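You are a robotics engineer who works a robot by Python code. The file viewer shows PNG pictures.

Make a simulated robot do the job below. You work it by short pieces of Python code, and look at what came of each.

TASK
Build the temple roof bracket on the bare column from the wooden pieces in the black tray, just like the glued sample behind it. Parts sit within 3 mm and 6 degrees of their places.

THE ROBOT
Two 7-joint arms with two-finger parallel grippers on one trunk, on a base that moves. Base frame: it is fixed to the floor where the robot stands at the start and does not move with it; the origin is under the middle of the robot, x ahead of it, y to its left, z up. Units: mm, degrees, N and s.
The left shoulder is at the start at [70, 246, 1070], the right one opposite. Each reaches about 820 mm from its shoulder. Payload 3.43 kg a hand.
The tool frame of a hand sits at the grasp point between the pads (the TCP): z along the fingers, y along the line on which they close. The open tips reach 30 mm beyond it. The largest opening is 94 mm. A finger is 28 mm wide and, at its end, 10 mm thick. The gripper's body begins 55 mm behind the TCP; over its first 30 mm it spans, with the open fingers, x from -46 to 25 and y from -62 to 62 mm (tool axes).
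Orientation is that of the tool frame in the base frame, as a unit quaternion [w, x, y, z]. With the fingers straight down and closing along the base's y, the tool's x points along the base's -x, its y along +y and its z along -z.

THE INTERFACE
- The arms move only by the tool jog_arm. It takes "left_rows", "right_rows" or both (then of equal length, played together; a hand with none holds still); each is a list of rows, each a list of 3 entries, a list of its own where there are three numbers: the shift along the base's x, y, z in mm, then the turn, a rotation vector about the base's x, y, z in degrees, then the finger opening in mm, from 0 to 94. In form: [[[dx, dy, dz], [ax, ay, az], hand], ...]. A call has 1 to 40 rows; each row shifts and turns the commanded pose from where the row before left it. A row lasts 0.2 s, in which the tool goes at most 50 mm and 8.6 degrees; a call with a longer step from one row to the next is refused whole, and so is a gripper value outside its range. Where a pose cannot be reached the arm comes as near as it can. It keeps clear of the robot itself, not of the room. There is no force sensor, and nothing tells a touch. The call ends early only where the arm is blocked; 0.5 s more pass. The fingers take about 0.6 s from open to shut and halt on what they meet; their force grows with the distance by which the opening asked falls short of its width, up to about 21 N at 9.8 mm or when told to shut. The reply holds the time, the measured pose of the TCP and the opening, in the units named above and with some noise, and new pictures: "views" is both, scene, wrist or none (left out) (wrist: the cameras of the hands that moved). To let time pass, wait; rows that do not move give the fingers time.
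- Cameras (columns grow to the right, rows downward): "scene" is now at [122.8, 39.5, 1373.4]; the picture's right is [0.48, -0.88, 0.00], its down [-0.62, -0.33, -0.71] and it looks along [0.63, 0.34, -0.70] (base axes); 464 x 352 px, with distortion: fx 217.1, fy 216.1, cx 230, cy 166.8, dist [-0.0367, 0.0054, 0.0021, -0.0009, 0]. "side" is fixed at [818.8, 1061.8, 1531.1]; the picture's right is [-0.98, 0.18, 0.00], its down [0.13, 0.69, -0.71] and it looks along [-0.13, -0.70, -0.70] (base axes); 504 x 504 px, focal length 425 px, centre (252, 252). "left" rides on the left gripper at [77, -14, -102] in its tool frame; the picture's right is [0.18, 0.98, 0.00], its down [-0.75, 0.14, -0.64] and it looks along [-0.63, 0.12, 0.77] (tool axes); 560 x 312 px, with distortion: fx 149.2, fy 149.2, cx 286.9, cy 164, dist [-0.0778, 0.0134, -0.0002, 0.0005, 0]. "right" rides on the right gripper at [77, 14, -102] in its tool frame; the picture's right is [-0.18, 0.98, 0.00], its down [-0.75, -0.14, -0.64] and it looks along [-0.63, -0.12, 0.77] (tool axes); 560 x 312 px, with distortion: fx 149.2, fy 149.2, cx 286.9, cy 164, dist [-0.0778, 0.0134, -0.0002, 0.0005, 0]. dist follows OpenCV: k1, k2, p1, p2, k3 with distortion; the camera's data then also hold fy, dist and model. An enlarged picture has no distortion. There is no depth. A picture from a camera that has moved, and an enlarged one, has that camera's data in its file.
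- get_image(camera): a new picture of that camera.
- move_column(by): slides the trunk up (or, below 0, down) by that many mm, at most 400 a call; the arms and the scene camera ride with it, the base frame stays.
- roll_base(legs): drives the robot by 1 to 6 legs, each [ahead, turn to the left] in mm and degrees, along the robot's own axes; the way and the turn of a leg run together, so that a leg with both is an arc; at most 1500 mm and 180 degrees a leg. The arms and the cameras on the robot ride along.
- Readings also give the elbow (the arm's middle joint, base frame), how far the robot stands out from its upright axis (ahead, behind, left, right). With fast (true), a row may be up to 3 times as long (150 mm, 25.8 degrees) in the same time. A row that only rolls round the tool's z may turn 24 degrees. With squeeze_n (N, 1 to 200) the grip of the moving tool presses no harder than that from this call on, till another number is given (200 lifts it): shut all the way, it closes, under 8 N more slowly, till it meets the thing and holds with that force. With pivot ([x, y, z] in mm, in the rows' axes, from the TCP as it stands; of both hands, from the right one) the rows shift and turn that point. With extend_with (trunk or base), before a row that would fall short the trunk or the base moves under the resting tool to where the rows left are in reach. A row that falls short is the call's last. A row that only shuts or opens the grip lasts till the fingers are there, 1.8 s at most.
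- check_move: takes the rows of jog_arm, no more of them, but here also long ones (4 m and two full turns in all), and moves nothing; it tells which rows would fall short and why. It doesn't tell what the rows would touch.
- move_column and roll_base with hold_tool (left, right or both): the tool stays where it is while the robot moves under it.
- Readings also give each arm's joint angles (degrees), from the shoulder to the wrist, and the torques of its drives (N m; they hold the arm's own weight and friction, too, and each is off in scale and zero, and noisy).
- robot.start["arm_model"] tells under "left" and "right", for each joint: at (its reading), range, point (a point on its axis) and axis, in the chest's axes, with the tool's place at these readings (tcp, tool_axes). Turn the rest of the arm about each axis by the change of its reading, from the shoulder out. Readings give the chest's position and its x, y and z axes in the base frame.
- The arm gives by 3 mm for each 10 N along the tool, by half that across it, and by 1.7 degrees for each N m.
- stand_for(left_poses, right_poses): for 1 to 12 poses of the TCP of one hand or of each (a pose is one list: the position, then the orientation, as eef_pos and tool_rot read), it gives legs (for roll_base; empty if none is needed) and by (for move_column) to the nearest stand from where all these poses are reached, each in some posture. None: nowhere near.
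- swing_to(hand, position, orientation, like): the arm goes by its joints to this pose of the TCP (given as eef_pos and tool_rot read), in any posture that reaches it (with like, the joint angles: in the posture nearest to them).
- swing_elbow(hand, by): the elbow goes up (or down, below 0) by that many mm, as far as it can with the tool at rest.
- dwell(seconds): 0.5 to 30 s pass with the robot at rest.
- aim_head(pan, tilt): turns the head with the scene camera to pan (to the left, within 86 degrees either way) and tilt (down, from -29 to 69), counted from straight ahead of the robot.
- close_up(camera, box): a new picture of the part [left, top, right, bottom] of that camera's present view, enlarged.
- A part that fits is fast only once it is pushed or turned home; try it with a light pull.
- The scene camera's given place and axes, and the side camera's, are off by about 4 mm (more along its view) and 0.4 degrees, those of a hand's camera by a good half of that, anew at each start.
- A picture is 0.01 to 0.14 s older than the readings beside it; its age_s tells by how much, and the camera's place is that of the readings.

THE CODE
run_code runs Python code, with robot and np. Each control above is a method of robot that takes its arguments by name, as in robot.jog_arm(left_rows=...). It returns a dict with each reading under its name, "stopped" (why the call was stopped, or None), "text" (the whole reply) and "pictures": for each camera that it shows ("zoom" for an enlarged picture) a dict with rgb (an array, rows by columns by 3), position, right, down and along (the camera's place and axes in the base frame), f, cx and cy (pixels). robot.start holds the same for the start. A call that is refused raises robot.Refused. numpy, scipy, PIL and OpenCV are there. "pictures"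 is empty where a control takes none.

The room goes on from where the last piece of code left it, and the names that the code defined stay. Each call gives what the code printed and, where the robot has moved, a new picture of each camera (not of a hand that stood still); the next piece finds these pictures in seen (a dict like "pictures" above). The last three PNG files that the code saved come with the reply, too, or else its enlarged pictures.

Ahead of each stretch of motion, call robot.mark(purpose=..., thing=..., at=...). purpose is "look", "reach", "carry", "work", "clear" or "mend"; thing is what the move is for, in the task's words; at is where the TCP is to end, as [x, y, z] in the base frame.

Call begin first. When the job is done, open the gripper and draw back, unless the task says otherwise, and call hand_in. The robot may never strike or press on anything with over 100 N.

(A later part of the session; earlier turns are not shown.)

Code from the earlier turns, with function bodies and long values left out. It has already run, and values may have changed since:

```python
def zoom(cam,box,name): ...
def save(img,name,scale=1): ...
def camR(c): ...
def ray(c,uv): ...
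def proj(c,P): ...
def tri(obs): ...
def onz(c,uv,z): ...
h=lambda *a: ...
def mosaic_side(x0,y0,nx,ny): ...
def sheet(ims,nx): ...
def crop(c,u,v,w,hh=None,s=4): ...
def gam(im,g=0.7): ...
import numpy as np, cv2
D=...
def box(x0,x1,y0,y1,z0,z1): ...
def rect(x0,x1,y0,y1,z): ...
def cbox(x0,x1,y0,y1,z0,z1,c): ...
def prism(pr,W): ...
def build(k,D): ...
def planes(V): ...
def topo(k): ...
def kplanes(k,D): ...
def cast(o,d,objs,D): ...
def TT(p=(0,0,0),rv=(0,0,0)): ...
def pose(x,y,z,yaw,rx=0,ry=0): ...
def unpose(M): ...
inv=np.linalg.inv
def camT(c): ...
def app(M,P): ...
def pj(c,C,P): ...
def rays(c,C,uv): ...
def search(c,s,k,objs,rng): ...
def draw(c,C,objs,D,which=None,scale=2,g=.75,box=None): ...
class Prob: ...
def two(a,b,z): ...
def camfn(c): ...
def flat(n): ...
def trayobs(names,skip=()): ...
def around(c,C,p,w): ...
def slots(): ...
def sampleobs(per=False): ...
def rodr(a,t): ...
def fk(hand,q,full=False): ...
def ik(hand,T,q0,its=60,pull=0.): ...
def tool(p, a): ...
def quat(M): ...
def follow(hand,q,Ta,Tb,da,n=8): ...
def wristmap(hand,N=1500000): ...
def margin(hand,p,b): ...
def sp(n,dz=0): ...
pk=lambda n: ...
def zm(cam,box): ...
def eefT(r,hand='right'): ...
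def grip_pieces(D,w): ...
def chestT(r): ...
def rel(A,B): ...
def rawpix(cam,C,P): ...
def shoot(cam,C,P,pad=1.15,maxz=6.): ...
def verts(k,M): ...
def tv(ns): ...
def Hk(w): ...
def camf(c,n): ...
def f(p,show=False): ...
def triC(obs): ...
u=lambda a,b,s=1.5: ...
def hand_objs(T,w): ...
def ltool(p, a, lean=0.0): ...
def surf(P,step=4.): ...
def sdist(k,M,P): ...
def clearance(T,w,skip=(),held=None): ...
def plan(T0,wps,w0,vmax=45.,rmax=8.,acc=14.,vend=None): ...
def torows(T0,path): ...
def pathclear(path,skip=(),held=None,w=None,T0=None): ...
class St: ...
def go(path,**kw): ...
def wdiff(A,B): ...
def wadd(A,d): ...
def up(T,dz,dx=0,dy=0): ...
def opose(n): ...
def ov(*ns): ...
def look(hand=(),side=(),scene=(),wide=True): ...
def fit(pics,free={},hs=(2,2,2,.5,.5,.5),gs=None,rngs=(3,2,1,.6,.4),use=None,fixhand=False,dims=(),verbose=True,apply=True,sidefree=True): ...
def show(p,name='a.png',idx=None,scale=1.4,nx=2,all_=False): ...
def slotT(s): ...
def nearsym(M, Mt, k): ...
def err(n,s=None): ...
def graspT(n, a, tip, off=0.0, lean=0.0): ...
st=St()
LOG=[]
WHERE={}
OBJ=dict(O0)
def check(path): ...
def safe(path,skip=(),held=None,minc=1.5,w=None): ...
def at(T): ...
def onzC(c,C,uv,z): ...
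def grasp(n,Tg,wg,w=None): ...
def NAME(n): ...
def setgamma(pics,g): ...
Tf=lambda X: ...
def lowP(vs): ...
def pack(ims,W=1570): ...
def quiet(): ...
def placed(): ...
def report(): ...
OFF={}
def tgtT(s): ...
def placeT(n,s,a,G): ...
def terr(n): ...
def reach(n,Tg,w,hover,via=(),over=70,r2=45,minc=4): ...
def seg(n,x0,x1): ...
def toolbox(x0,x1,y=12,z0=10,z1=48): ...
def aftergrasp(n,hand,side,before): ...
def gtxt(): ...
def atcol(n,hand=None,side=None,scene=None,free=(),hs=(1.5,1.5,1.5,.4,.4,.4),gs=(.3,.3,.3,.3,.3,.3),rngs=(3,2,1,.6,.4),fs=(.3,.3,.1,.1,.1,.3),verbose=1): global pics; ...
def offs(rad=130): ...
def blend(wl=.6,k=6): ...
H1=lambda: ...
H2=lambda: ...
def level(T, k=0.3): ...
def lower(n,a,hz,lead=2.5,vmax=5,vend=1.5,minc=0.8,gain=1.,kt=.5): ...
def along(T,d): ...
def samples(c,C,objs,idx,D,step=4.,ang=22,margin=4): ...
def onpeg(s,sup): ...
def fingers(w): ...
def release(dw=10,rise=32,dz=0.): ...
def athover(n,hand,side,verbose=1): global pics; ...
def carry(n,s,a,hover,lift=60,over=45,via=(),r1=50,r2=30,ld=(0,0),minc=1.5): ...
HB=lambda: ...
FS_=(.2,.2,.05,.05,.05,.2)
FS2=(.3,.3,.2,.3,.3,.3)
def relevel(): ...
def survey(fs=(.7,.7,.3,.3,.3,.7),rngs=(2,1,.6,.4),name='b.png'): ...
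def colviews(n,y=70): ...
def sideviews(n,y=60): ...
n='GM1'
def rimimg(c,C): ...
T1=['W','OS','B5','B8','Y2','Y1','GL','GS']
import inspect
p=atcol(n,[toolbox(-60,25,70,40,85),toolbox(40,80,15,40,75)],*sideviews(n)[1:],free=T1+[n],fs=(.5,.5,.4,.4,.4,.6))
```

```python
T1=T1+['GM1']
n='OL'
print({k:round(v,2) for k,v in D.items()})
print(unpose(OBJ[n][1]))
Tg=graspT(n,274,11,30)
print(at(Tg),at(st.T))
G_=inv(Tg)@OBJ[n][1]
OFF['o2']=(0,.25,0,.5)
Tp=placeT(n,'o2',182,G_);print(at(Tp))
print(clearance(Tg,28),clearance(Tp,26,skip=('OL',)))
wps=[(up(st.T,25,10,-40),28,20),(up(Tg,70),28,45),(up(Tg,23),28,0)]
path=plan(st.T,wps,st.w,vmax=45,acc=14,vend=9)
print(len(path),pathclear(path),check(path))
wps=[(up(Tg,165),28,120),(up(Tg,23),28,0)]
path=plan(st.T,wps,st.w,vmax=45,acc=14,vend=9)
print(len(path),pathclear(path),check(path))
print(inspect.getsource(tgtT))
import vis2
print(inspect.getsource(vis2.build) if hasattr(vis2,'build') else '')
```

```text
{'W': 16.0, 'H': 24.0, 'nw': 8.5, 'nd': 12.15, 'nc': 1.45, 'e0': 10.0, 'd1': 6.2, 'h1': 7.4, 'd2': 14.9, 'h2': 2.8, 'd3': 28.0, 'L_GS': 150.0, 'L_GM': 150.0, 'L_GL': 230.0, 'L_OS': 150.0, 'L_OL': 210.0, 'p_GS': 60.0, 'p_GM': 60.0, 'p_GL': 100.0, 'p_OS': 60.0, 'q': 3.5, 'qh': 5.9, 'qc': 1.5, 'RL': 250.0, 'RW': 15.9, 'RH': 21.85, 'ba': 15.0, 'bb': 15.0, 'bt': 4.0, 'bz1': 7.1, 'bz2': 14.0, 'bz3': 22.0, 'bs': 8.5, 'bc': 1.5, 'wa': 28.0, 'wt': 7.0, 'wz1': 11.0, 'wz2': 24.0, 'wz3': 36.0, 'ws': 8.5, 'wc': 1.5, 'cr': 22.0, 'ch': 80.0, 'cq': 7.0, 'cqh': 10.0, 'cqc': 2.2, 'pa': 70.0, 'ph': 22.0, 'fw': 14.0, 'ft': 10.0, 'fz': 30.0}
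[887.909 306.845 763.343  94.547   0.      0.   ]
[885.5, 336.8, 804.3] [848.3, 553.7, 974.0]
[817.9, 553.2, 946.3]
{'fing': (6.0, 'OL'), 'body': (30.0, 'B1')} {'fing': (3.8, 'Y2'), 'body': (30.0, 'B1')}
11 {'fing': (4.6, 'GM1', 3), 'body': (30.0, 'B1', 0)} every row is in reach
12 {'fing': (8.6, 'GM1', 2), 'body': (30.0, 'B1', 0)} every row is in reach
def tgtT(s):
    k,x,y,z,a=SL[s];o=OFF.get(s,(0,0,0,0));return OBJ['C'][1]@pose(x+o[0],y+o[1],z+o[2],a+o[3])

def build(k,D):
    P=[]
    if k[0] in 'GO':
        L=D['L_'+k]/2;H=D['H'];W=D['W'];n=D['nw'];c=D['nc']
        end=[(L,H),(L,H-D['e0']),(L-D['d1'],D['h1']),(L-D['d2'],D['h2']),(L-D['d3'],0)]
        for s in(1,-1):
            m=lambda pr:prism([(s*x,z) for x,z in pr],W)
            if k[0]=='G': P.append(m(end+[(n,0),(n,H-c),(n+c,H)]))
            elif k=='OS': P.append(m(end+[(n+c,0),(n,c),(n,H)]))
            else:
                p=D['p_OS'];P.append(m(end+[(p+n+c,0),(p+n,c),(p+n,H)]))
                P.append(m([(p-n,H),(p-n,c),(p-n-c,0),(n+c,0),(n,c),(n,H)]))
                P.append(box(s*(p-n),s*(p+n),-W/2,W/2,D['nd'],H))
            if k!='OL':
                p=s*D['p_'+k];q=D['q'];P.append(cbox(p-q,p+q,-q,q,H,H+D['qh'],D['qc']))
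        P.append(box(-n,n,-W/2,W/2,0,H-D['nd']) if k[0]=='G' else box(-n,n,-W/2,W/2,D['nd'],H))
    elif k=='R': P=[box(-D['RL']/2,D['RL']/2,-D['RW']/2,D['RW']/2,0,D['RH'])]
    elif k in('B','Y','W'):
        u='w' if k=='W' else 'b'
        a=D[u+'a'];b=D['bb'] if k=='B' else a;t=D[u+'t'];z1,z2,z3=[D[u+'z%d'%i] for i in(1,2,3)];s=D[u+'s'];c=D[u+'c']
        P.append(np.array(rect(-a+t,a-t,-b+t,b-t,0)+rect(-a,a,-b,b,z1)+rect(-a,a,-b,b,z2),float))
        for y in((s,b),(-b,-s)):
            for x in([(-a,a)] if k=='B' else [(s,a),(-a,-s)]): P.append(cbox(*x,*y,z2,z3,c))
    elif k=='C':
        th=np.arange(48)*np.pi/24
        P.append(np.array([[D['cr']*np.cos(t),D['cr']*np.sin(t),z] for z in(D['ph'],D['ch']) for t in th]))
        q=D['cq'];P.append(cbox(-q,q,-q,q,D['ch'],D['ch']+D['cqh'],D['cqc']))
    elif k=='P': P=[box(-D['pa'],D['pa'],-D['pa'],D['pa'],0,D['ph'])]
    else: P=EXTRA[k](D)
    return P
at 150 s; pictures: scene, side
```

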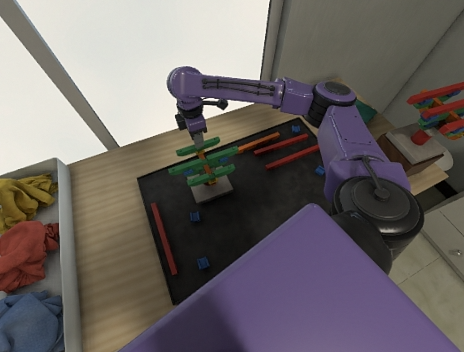

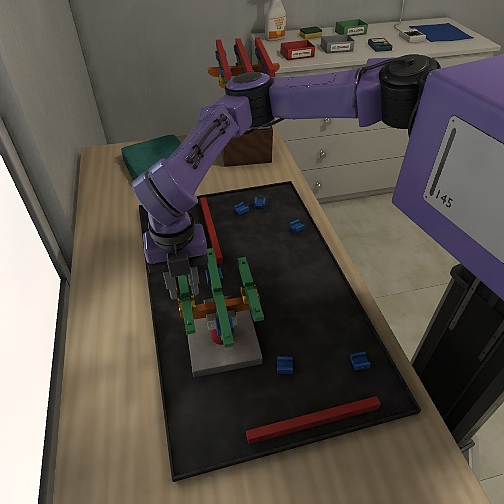

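```python
wps=[(up(st.T,30,10,-70),28,60),(up(Tg,130),28,80),(up(Tg,23),28,0)]
path=plan(st.T,wps,st.w,vmax=45,acc=14,vend=9)
safe(path,minc=8)
robot.mark(purpose='reach',thing=NAME(n),at=at(Tg))
go(path)
p=athover(n,[toolbox(-60,25,45,35,70),toolbox(40,140,15,35,66)],[ov(n)],verbose=2)
print(unpose(OBJ[n][1]))
show(p,scale=1.3)
```

```text
12 {'fing': (10.0, 'OL', 11), 'body': (30.0, 'B1', 0)} every row is in reach
rows 12 t 153.2 read-cmd [ 1.98 -0.68  2.14  0.03 -0.08 -0.09] w 27.5 q [54.2, 65.8, 105.7, 83.3, -77.9, -84.6, -37.2] chest z 1211.8
  hand [-0.2  -0.58  0.22 -0.21  0.05 -0.43] sd [0.08 0.21 0.18 0.13 0.1  0.03]
  OL [ 0.06  0.04 -0.    0.   -0.    0.07] sd [0.04 0.13 0.02 0.02 0.02 0.04]
  v 0 right OL:150/0.06 R1:119/0.12 R2:104/0.35
  v 1 right OL:138/0.15 R1:85/0.28
  v 2 right OL:168/0.10 R1:150/0.12
  v 3 side GM1:190/0.16 GL:57/0.99 OL:137/0.11 OS:10/0.32 R1:121/0.25 R2:23/0.49 B5:61/0.46 Y2:61/0.30 W:27/0.21
  vis-cmd [ 4.11 -2.91 -0.3  -0.26 -0.11 -0.1 ]
[887.974 306.887 763.343  94.62   -0.002  -0.001]
at 153 s; pictures: scene, right, side, a.png
```

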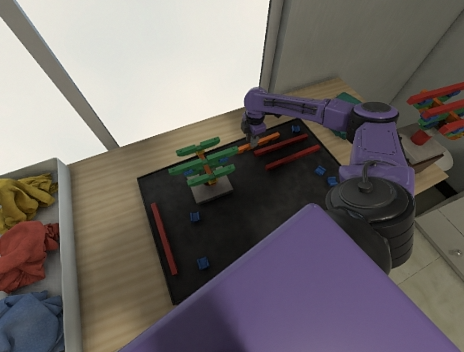

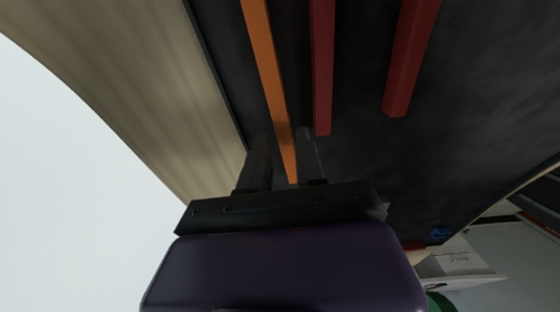

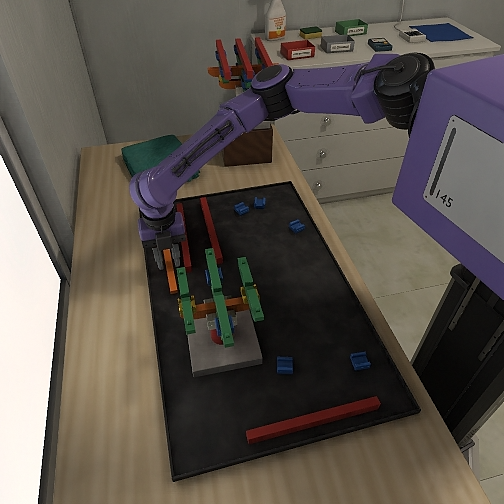

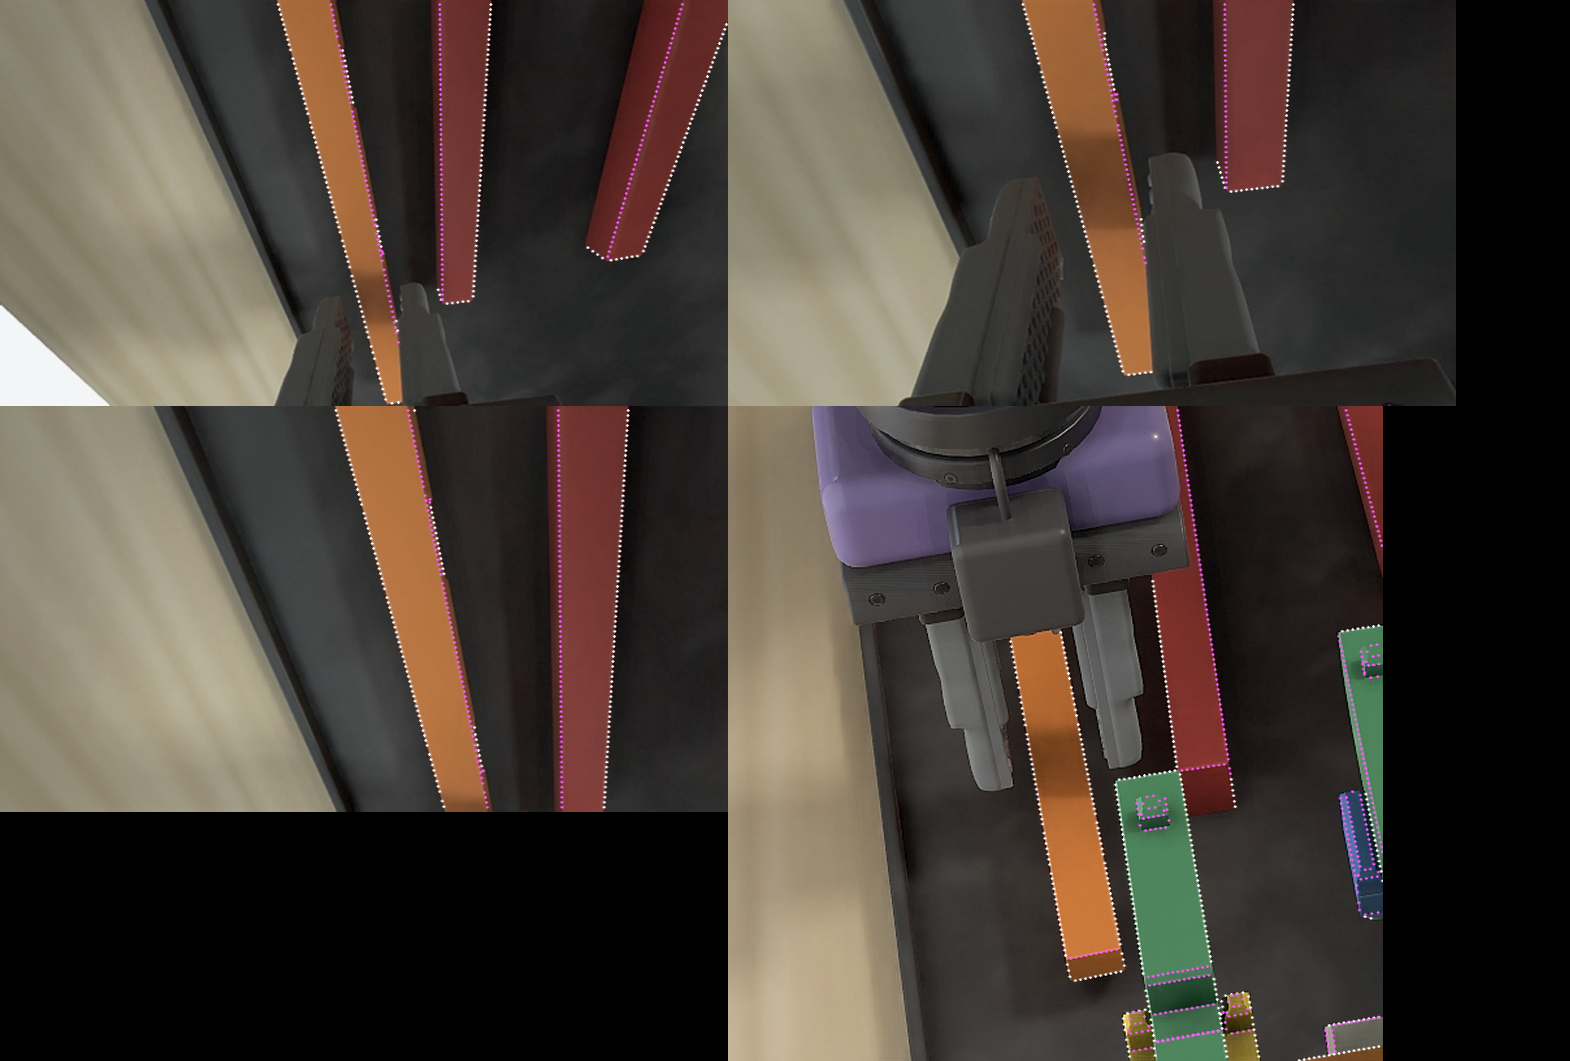

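```python
Tg=graspT(n,274,11,30);before=OBJ[n][1].copy()
grasp(n,Tg,9)
p=aftergrasp(n,[toolbox(-60,25,45,15,50),toolbox(40,140,15,15,44)],[ov(n)],before)
show(p,scale=1.3)
```

```text
5 {'fing': (5.8, 'OL', 1), 'body': (30.0, 'B1', 0)} every row is in reach
rows 6 t 155.0 read-cmd [ 3.55 -0.2   0.36 -0.18 -0.03 -0.1 ] w 15.5 q [53.1, 63.5, 104.2, 80.1, -79.6, -81.2, -39.5] chest z 1211.8
  hand [ 0.79  0.98 -0.28 -0.3  -0.14  0.04] sd [0.05 0.18 0.28 0.18 0.14 0.05]
  grip [ 0.18 -0.13  0.52  0.   -0.63 -0.11] sd [0.52 0.1  0.25 0.26 0.21 0.04]
  res [0.11, 0.17, 0.06, 0.24]
  vis-cmd [ 4.9  -1.93 -0.58 -0.56 -0.26 -0.06]
G [29.82 -0.13 40.48 -0.   -0.63  0.11] moved [ 1.03  0.96  0.41  0.33 -0.09 -0.07]
at 155 s; pictures: scene, right, side, a.png
```

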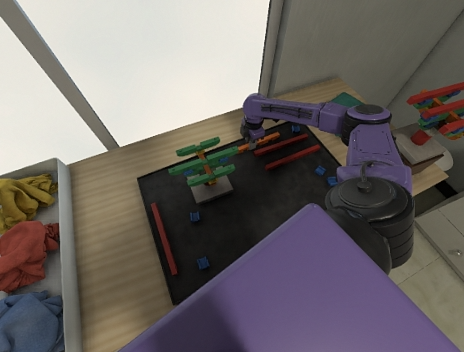

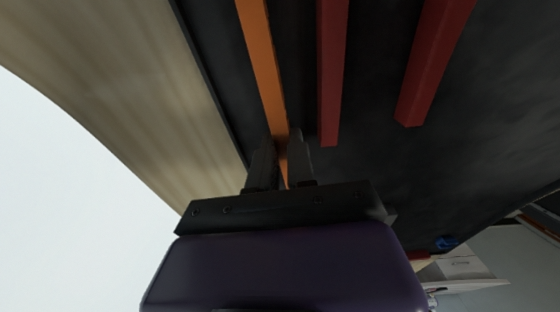

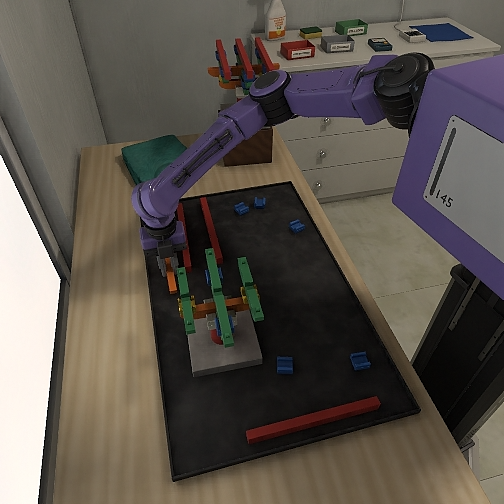

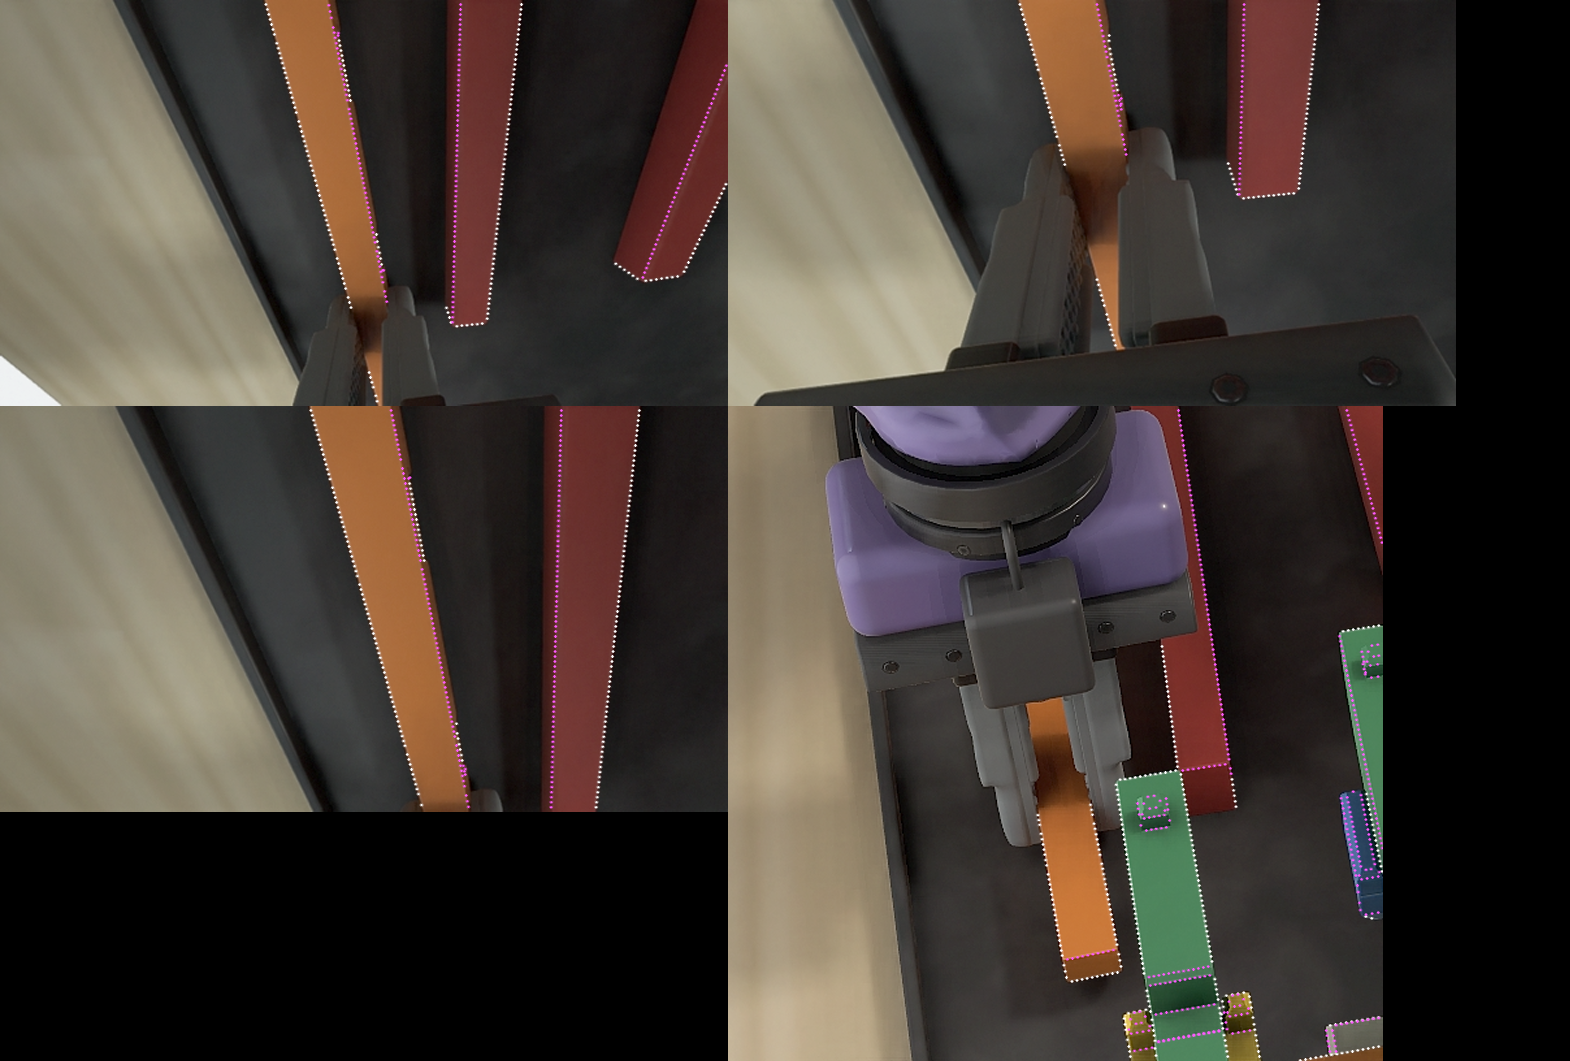

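```python
for c_,T_,e_,h_ in LOG:
    if h_ in ('OS','GM2','GL','GS','GM1','OL'): print(h_,at(T_),round(np.degrees(np.arctan2(T_[1,0],T_[0,0]))%360),wdiff(c_,T_).round(2))
OFF['o2']=(.1,.25,0,.6);WHERE[n]='o2'
Tp=placeT(n,'o2',182,st.G)
wps=[(up(st.T,200,0,0),st.w,110),(up(Tp,60),st.w,25),(up(Tp,28),st.w,0)]
path=plan(st.T,wps,st.w,vmax=42,acc=11,vend=7)
print(len(path),pathclear(path,held=(n,st.G),w=st.wr),check(path))
for M,w in path: print(at(M),round(np.degrees(np.arctan2(M[1,0],M[0,0]))%360),clearance(M,16,held=(n,st.G))['held'])
```

```text
GM2 [839.4, 669.3, 807.2] 180 [ 4.23 -2.28 -0.99 -0.24  0.05 -0.33]
GM2 [786.0, 576.9, 929.4] 272 [ 3.47 -1.87  0.07  0.14 -0.13 -0.17]
GM2 [787.3, 576.7, 922.2] 272 [ 3.89 -1.55  0.24  0.08 -0.11 -0.01]
GM2 [786.2, 576.5, 911.2] 272 [ 3.16 -1.65  0.53 -0.1  -0.1   0.09]
OS [908.2, 529.3, 809.5] 274 [ 3.96 -2.4   0.08 -0.05 -0.31 -0.01]
OS [812.0, 553.7, 940.0] 182 [ 2.86 -1.61 -0.77 -0.08 -0.07  0.06]
OS [812.8, 551.6, 926.9] 182 [ 2.87 -2.65 -0.28 -0.3  -0.18  0.27]
OS [814.1, 553.0, 921.2] 182 [ 3.99 -1.76  0.21 -0.31  0.19 -0.06]
OS [813.9, 553.3, 913.3] 182 [ 3.8  -1.23  0.87 -0.38  0.23 -0.06]
GL [735.0, 269.6, 804.2] 274 [ 2.99 -1.81 -0.71 -0.    0.2   0.06]
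GL [787.3, 553.1, 957.9] 272 [ 3.35 -1.4  -0.57 -0.17 -0.05  0.15]
GL [787.2, 552.3, 949.4] 272 [ 3.33 -1.99 -0.95 -0.21 -0.15  0.24]
GL [787.8, 553.2, 945.9] 272 [ 3.51 -1.39 -0.58 -0.27 -0.2   0.04]
GS [798.2, 339.4, 804.4] 269 [ 3.22 -2.21 -1.21 -0.2  -0.04  0.23]
GS [728.0, 548.8, 960.0] 272 [ 3.4  -2.51  0.53  0.13 -0.12 -0.21]
GS [728.0, 548.8, 960.0] 272 [ 3.39 -2.51  0.55  0.13 -0.13 -0.21]
GS [728.5, 550.1, 950.1] 272 [ 4.08 -1.7   0.04 -0.33 -0.19  0.1 ]
GS [727.9, 549.1, 946.7] 272 [ 4.06 -2.3  -0.1  -0.11  0.08  0.19]
GM1 [611.6, 49.7, 806.7] 184 [ 4.79 -3.32 -0.47 -0.02  0.06  0.03]
GM1 [848.4, 554.6, 960.7] 272 [ 4.32 -1.78 -0.51  0.11 -0.45 -0.07]
GM1 [847.1, 554.4, 952.6] 272 [ 3.5  -1.68 -0.68  0.27 -0.27 -0.14]
GM1 [848.1, 554.5, 950.1] 273 [ 4.14 -1.56  0.43 -0.05 -0.1   0.3 ]
OL [886.3, 337.8, 804.1] 275 [ 4.9  -1.93 -0.58 -0.56 -0.26 -0.06]
22 {'fing': (13.9, 'GM1', 21), 'body': (30.0, 'B1', 0), 'held': (3.9, 'GL', 21)} every row is in reach
[886.3, 337.8, 810.1] 275 (6.0, 'tray')
[886.3, 337.8, 826.4] 275 (22.3, 'tray')
[886.3, 337.8, 853.2] 275 (27.8, 'R1')
[886.3, 337.8, 890.1] 275 (30.0, 'B1')
[885.2, 341.3, 930.6] 275 (30.0, 'B1')
[880.4, 356.7, 967.7] 275 (30.0, 'B1')
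[875.5, 372.3, 984.3] 269 (30.0, 'B1')
[872.1, 382.9, 991.3] 261 (30.0, 'B1')
[868.2, 395.2, 997.0] 254 (30.0, 'B1')
[863.9, 409.0, 1001.1] 246 (30.0, 'B1')
[859.0, 424.5, 1003.7] 238 (30.0, 'B1')
[853.5, 441.7, 1004.7] 230 (30.0, 'B1')
[847.8, 459.9, 1004.9] 223 (30.0, 'B1')
[842.0, 478.2, 1005.0] 215 (29.3, 'GL')
[836.3, 496.4, 1005.1] 207 (29.5, 'GL')
[830.6, 514.6, 1005.2] 199 (29.7, 'GS')
[825.4, 530.9, 1005.3] 192 (29.8, 'GS')
[823.1, 538.1, 1004.4] 186 (30.0, 'B1')
[821.2, 544.2, 1001.9] 183 (30.0, 'B1')
[818.5, 552.9, 988.0] 183 (18.3, 'GM1')
[818.3, 553.5, 977.5] 183 (7.9, 'GM1')
[818.3, 553.5, 973.5] 183 (3.9, 'GL')
at 155 s; pictures: scene, side
```

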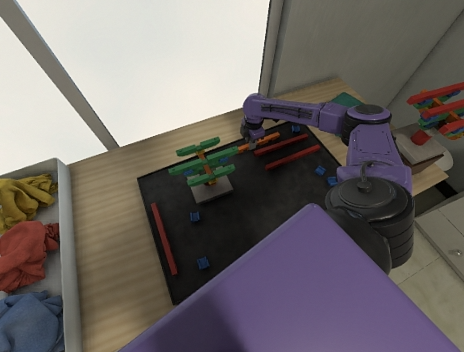

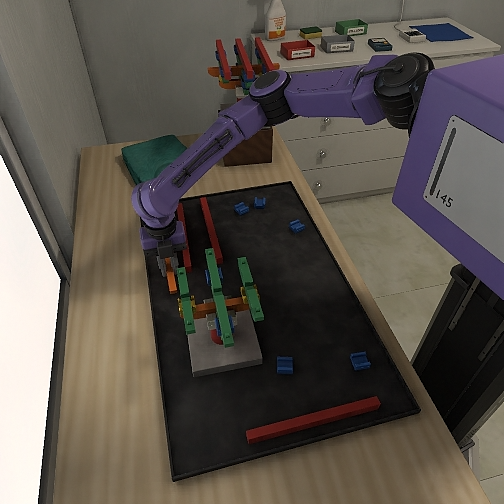

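```python
EXP=np.array([3.5,-1.8,-.3,-.2,0,0.])
Tp=placeT(n,'o2',182,st.G);Tq=wadd(Tp,wdiff(st.cmd,st.T)-EXP)
mid=tool(st.T[:3,3]+[-5,10,200],240)
wps=[(up(st.T,55),st.w,20),(mid,st.w,100),(up(Tq,60),st.w,25),(up(Tq,28),st.w,0)]
path=plan(st.T,wps,st.w,vmax=42,acc=11,vend=7)
print([clearance(M,16,held=(n,st.G))['held'][0] for M,w in path])
safe(path,held=(n,st.G),w=st.wr,minc=2.5)
robot.mark(purpose='carry',thing=NAME(n),at=at(Tp))
go(path);st.T=wadd(st.cmd,EXP)
relevel()
OLv=lambda:([toolbox(-50,25,60,15,70),toolbox(20,110,40,15,65)],[ov(n,'Y1','Y2')],[ov(n,'GS','GM1')])
p=atcol(n,*OLv(),free=T1,hs=(2.5,2.5,2.5,.5,.5,.5),gs=(.6,.3,.4,.3,.6,.3),rngs=(4,3,2,1,.6,.4),fs=FS_)
show(p,scale=1.25)
```

```text
[6.0, 22.3, 27.9, 30.0, 30.0, 30.0, 30.0, 30.0, 30.0, 30.0, 30.0, 28.7, 29.0, 29.0, 30.0, 30.0, 17.6, 7.1, 3.5]
19 {'fing': (13.6, 'GM1', 18), 'body': (30.0, 'B1', 0), 'held': (3.5, 'GL', 18)} every row is in reach
rows 19 t 159.3 read-cmd [ 2.03 -0.59  1.91  0.16 -0.26  0.29] w 15.5 q [79.9, 51.9, 95.2, 105.8, -62.7, -108.0, 100.3] chest z 1208.3
  hand [ 1.69 -1.13 -0.03  0.26 -0.18  0.18] sd [0.06 0.06 0.06 0.02 0.04 0.02]
  GM1 [-0.05 -0.14 -0.04  0.01 -0.02 -0.03] sd [0.05 0.07 0.04 0.04 0.05 0.05]
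  GL [ 0.02 -0.01  0.02 -0.02 -0.01 -0.05] sd [0.04 0.06 0.04 0.04 0.05 0.02]
  GS [ 0.03 -0.01  0.02 -0.01  0.   -0.04] sd [0.04 0.06 0.04 0.04 0.05 0.03]
  grip [-1.08  0.09  0.58 -0.08  0.48  0.09] sd [0.09 0.05 0.12 0.12 0.09 0.04]
  OS [-0.02 -0.12 -0.   -0.   -0.   -0.12] sd [0.14 0.07 0.05 0.05 0.05 0.09]
  B5 [-0.1  -0.03  0.    0.    0.   -0.  ] sd [0.05 0.13 0.05 0.05 0.05 0.17]
  B8 [-0.02 -0.01 -0.    0.    0.    0.  ] sd [0.05 0.12 0.05 0.05 0.05 0.17]
  Y1 [-0.04  0.12  0.   -0.   -0.    0.  ] sd [0.07 0.11 0.05 0.05 0.05 0.18]
  Y2 [ 0.02 -0.03  0.    0.    0.    0.01] sd [0.11 0.15 0.05 0.05 0.05 0.19]
  W [-0.15  0.14 -0.   -0.01 -0.01 -0.  ] sd [0.08 0.08 0.05 0.05 0.05 0.13]
  scene [ 0.29 -1.13 -0.85 -0.09 -0.   -0.01] sd [0.66 0.64 0.47 0.05 0.06 0.03]
  res [0.23, 0.23, 0.23, 0.21, 0.16]
  vis-cmd [ 5.19 -2.93 -0.33  0.06 -0.18  0.18]
G [30.9  -0.04 39.91  0.08 -0.15  0.03] 
TO TARGET [ 1.28 -1.27 28.01 -0.18 -0.52  0.27]
   W    W     [-0.49  0.46 -0.   -0.01 -0.01 -0.35]
   GM2  g1    [-0.3   0.55  0.    0.    0.   -0.5 ]
   OS   o1    [-0.    0.35 -0.   -0.   -0.    0.17]
   B5   b1-   [-0.62  0.84  0.    0.    0.   -0.15]
   B8   b1+   [-0.17  0.89 -0.    0.    0.   -0.22]
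   Y2   y+    [0.04 0.82 0.   0.   0.   0.62]
   Y1   y-    [-0.24 -0.33  0.   -0.   -0.    0.51]
   GL   g2    [ 0.03  0.48  0.02 -0.02 -0.01 -0.21]
   GS   g2n   [-0.18 -0.63  0.02 -0.01  0.    0.31]
   GM1  g2f   [ 0.42  0.68 -0.04  0.01 -0.02  0.59]
at 159 s; pictures: scene, right, side, a.png
```

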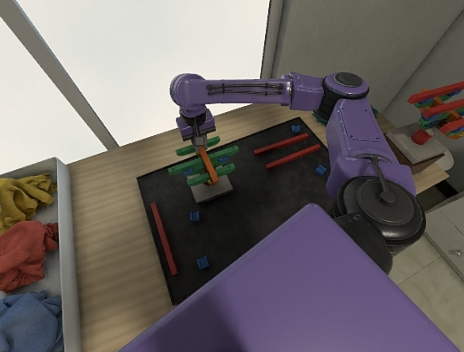

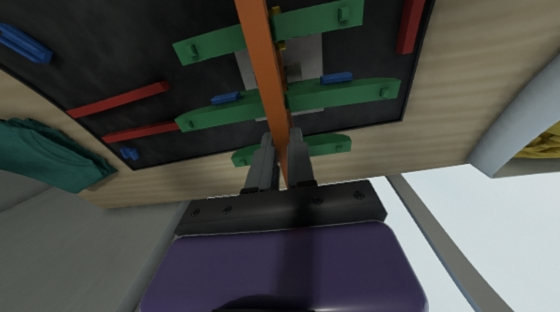

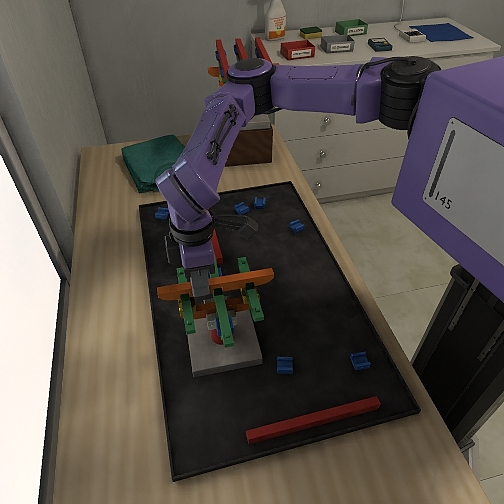

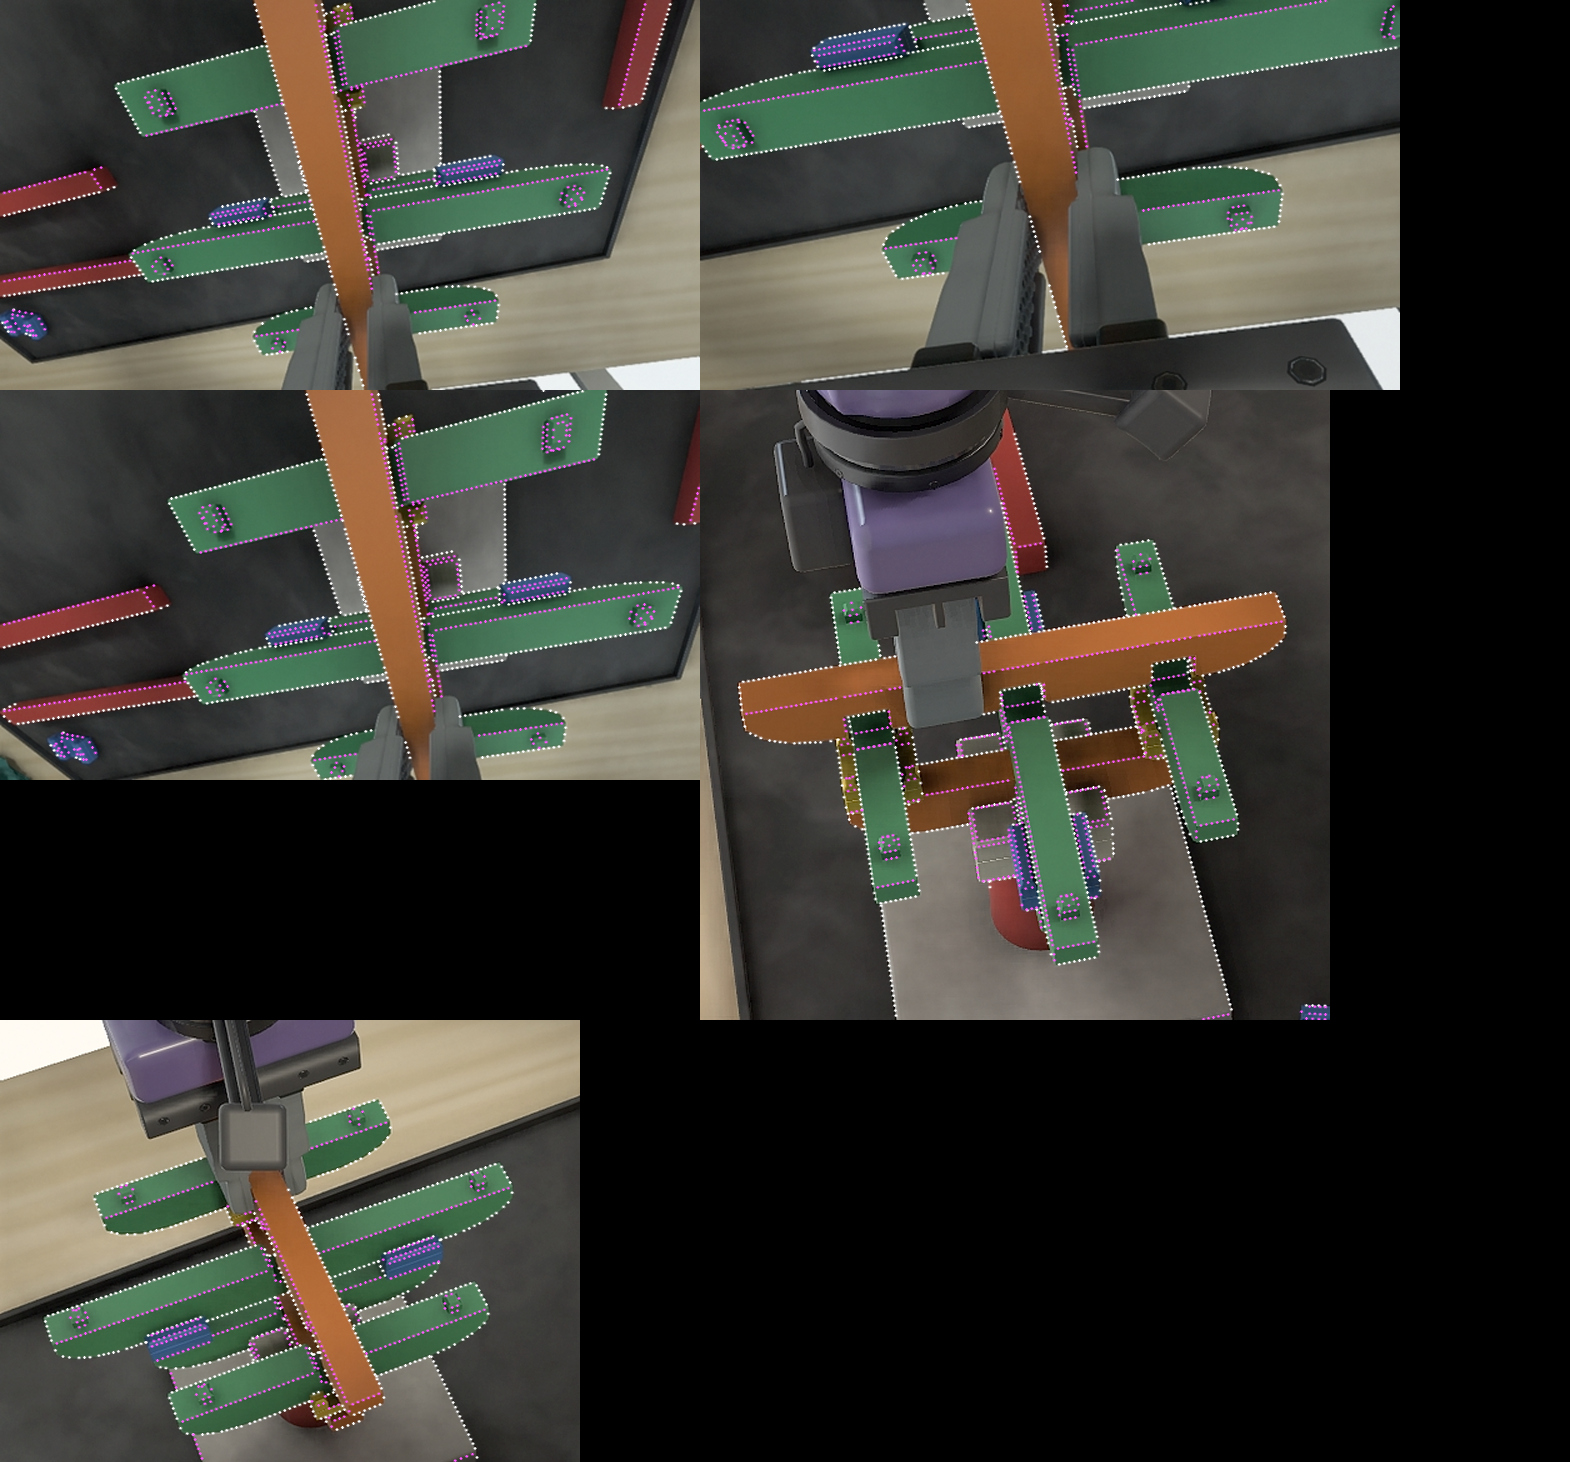

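```python
OFF['o2']=(.1,.2,0,.6)
lower(n,182,14,lead=3,gain=.6,kt=.5)
p=atcol(n,*OLv(),free=T1,hs=(1,1,1,.3,.3,.3),gs=(.15,)*6,rngs=(2,1,.6,.4),fs=FS2)
show(p,idx=[0,3],scale=1.25)
```

```text
{'fing': (6.9, 'GM1', 2), 'body': (30.0, 'B1', 0), 'held': (-0.2, 'GL', 2)}
rows 6 t 160.9 read-cmd [ 0.83  0.25  1.46  0.07 -0.07  0.34] w 15.5 q [76.5, 51.4, 96.6, 105.2, -65.1, -107.1, 99.5] chest z 1209.9
  hand [-0.54  0.8   0.01  0.07  0.21  0.14] sd [0.05 0.07 0.07 0.02 0.04 0.02]
  GM1 [ 0.24  0.01 -0.17  0.08 -0.41  0.06] sd [0.09 0.08 0.1  0.08 0.19 0.06]
  GL [ 0.03  0.07 -0.03  0.02 -0.08  0.01] sd [0.05 0.07 0.08 0.05 0.11 0.02]
  GS [0.   0.07 0.03 0.03 0.04 0.01] sd [0.07 0.07 0.09 0.07 0.17 0.03]
  grip [ 0.08 -0.03 -0.16 -0.05 -0.    0.02] sd [0.08 0.04 0.1  0.1  0.08 0.04]
  OS [ 0.01 -0.12 -0.04 -0.03 -0.01  0.01] sd [0.2  0.11 0.13 0.23 0.19 0.12]
  B5 [-0.05  0.12 -0.03 -0.01  0.1  -0.02] sd [0.09 0.16 0.15 0.27 0.22 0.2 ]
  B8 [-0.03  0.01 -0.02  0.02  0.11  0.01] sd [0.1  0.14 0.13 0.27 0.24 0.2 ]
  Y1 [ 0.03  0.15  0.02 -0.05  0.   -0.01] sd [0.11 0.14 0.16 0.28 0.27 0.24]
  Y2 [ 0.01  0.04 -0.01 -0.01  0.01  0.  ] sd [0.16 0.21 0.19 0.28 0.29 0.28]
  W [-0.11 -0.04 -0.1   0.04 -0.05  0.14] sd [0.14 0.16 0.15 0.22 0.21 0.15]
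  scene [-0.41 -1.07 -0.13 -0.07  0.03 -0.01] sd [0.69 0.66 0.47 0.05 0.06 0.03]
  res [0.21, 0.22, 0.21, 0.19, 0.16]
  vis-cmd [ 4.66 -2.13 -0.31  0.13  0.03  0.32]
G [30.82 -0.07 40.07  0.12 -0.15  0.01] 
TO TARGET [-0.06  0.28 13.97 -0.06 -0.06  0.26]
   W    W     [-0.61  0.42 -0.1   0.03 -0.06 -0.22]
   GM2  g1    [-0.3   0.55  0.    0.    0.   -0.5 ]
   OS   o1    [ 0.01  0.23 -0.04 -0.04 -0.01  0.18]
   B5   b1-   [-0.66  0.96 -0.03 -0.    0.1  -0.17]
   B8   b1+   [-0.2   0.91 -0.02  0.03  0.11 -0.21]
   Y2   y+    [ 0.05  0.86 -0.01 -0.01  0.01  0.62]
   Y1   y-    [-0.21 -0.19  0.02 -0.05  0.    0.49]
   GL   g2    [ 0.06  0.54 -0.01 -0.   -0.09 -0.2 ]
   GS   g2n   [-0.17 -0.56  0.05  0.02  0.04  0.32]
   GM1  g2f   [ 0.66  0.68 -0.2   0.07 -0.43  0.65]
at 161 s; pictures: scene, right, side, a.png
```

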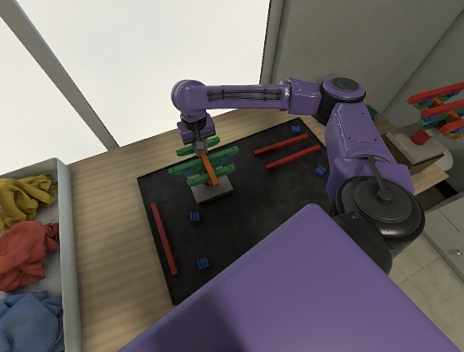

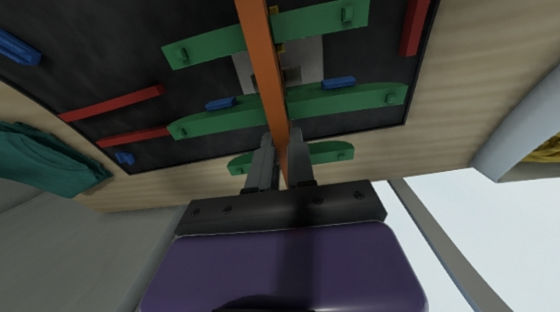

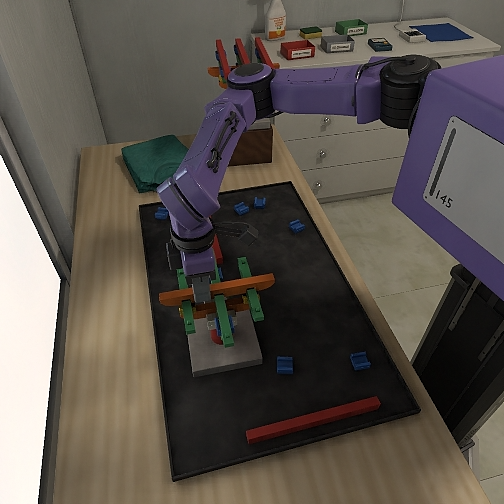

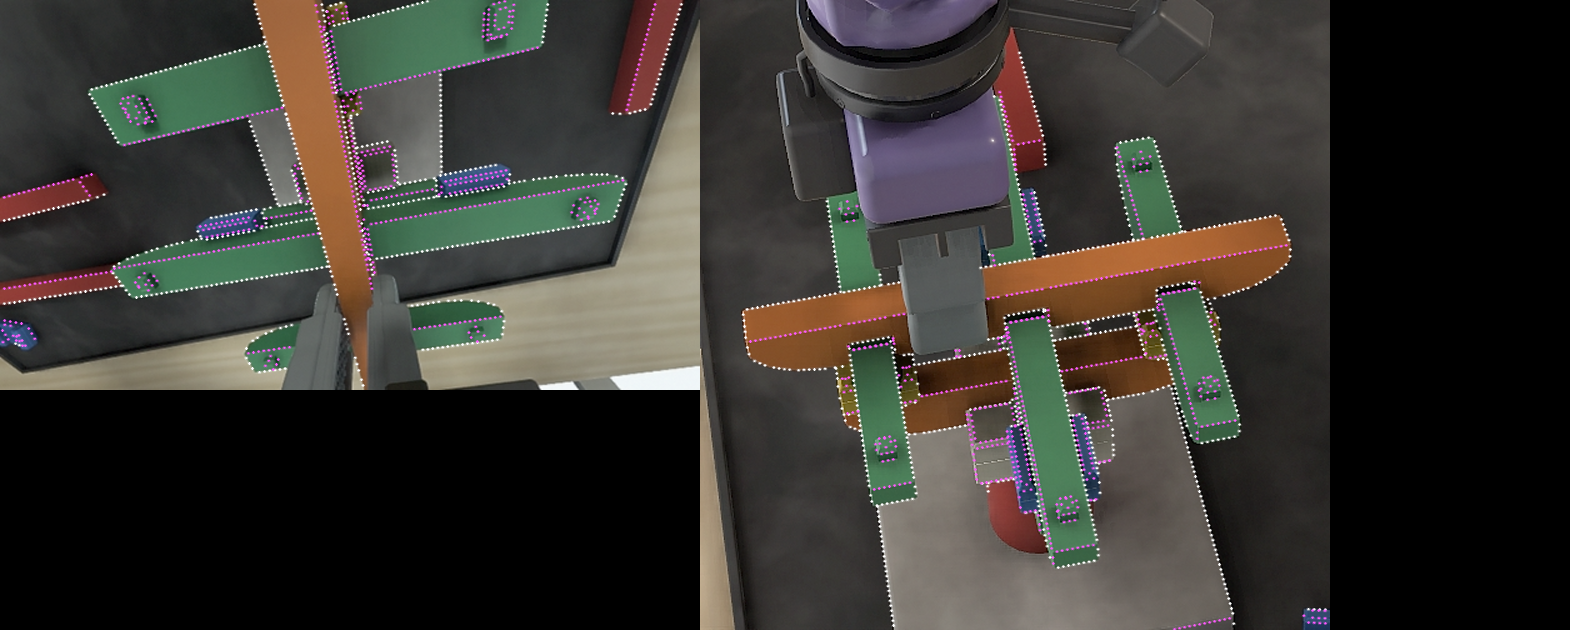

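```python
relevel()
lower(n,182,5,lead=1.5,vmax=3.5,gain=.5,kt=.3)
p=atcol(n,*OLv(),free=T1,hs=(1,1,1,.3,.3,.3),gs=(.15,)*6,rngs=(2,1,.6,.4),fs=FS2)
show(p,idx=[0,3],scale=1.25)
```

```text
{'fing': (7.0, 'Y2', 4), 'body': (30.0, 'B1', 0), 'held': (-0.1, 'GM1', 0)}
rows 5 t 162.3 read-cmd [ 0.68 -0.83  0.63  0.17 -0.2   0.01] w 15.5 q [75.7, 51.4, 96.0, 105.0, -66.6, -105.6, 99.3] chest z 1209.9
  hand [-0.41 -0.47 -0.59 -0.02 -0.02 -0.35] sd [0.04 0.06 0.07 0.02 0.04 0.02]
  GM1 [-0.   -0.32 -0.24  0.09 -0.58 -0.32] sd [0.09 0.08 0.09 0.08 0.19 0.06]
  GL [ 0.06 -0.45 -0.    0.01 -0.12  0.06] sd [0.05 0.07 0.08 0.05 0.11 0.02]
  GS [ 0.04  0.16  0.09  0.02  0.03 -0.16] sd [0.07 0.07 0.08 0.06 0.17 0.03]
  grip [ 0.1  -0.05 -0.03  0.04  0.01 -0.05] sd [0.08 0.05 0.09 0.1  0.08 0.04]
  OS [ 0.07 -0.04  0.13 -0.07  0.04 -0.22] sd [0.2  0.12 0.14 0.22 0.2  0.14]
  B5 [ 0.03  0.02 -0.01  0.03  0.12 -0.02] sd [0.09 0.15 0.15 0.27 0.22 0.2 ]
  B8 [ 0.02 -0.01 -0.02  0.01  0.12 -0.06] sd [0.09 0.13 0.12 0.27 0.23 0.19]
  Y1 [ 0.02  0.12  0.01 -0.03 -0.01 -0.12] sd [0.11 0.13 0.16 0.27 0.27 0.2 ]
  Y2 [ 0.08 -0.1   0.04  0.05  0.   -0.05] sd [0.18 0.22 0.19 0.28 0.29 0.29]
  W [-0.11  0.02 -0.04  0.01 -0.11  0.03] sd [0.15 0.17 0.15 0.23 0.21 0.16]
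  scene [-0.46 -1.35 -0.57 -0.1   0.04 -0.02] sd [0.72 0.67 0.47 0.05 0.06 0.03]
  res [0.19, 0.22, 0.21, 0.15, 0.16]
  vis-cmd [ 4.24 -2.6  -0.91  0.11  0.   -0.03]
G [30.72 -0.11 40.1   0.09 -0.14  0.06] 
TO TARGET [-0.34 -0.19  4.36 -0.03 -0.05 -0.27]
   W    W     [-0.72  0.44 -0.04  0.01 -0.11 -0.19]
   GM2  g1    [-0.3   0.55  0.    0.    0.   -0.5 ]
   OS   o1    [ 0.08  0.18  0.13 -0.07  0.04 -0.04]
   B5   b1-   [-0.64  0.98 -0.01  0.04  0.12 -0.19]
   B8   b1+   [-0.18  0.9  -0.02  0.02  0.12 -0.28]
   Y2   y+    [ 0.13  0.75  0.04  0.05 -0.    0.58]
   Y1   y-    [-0.19 -0.07  0.01 -0.03 -0.01  0.37]
   GL   g2    [ 0.1   0.08 -0.    0.01 -0.12 -0.14]
   GS   g2n   [-0.12 -0.4   0.09  0.02  0.03  0.15]
   GM1  g2f   [ 0.64  0.35 -0.24  0.06 -0.59  0.33]
at 162 s; pictures: scene, right, side, a.png
```

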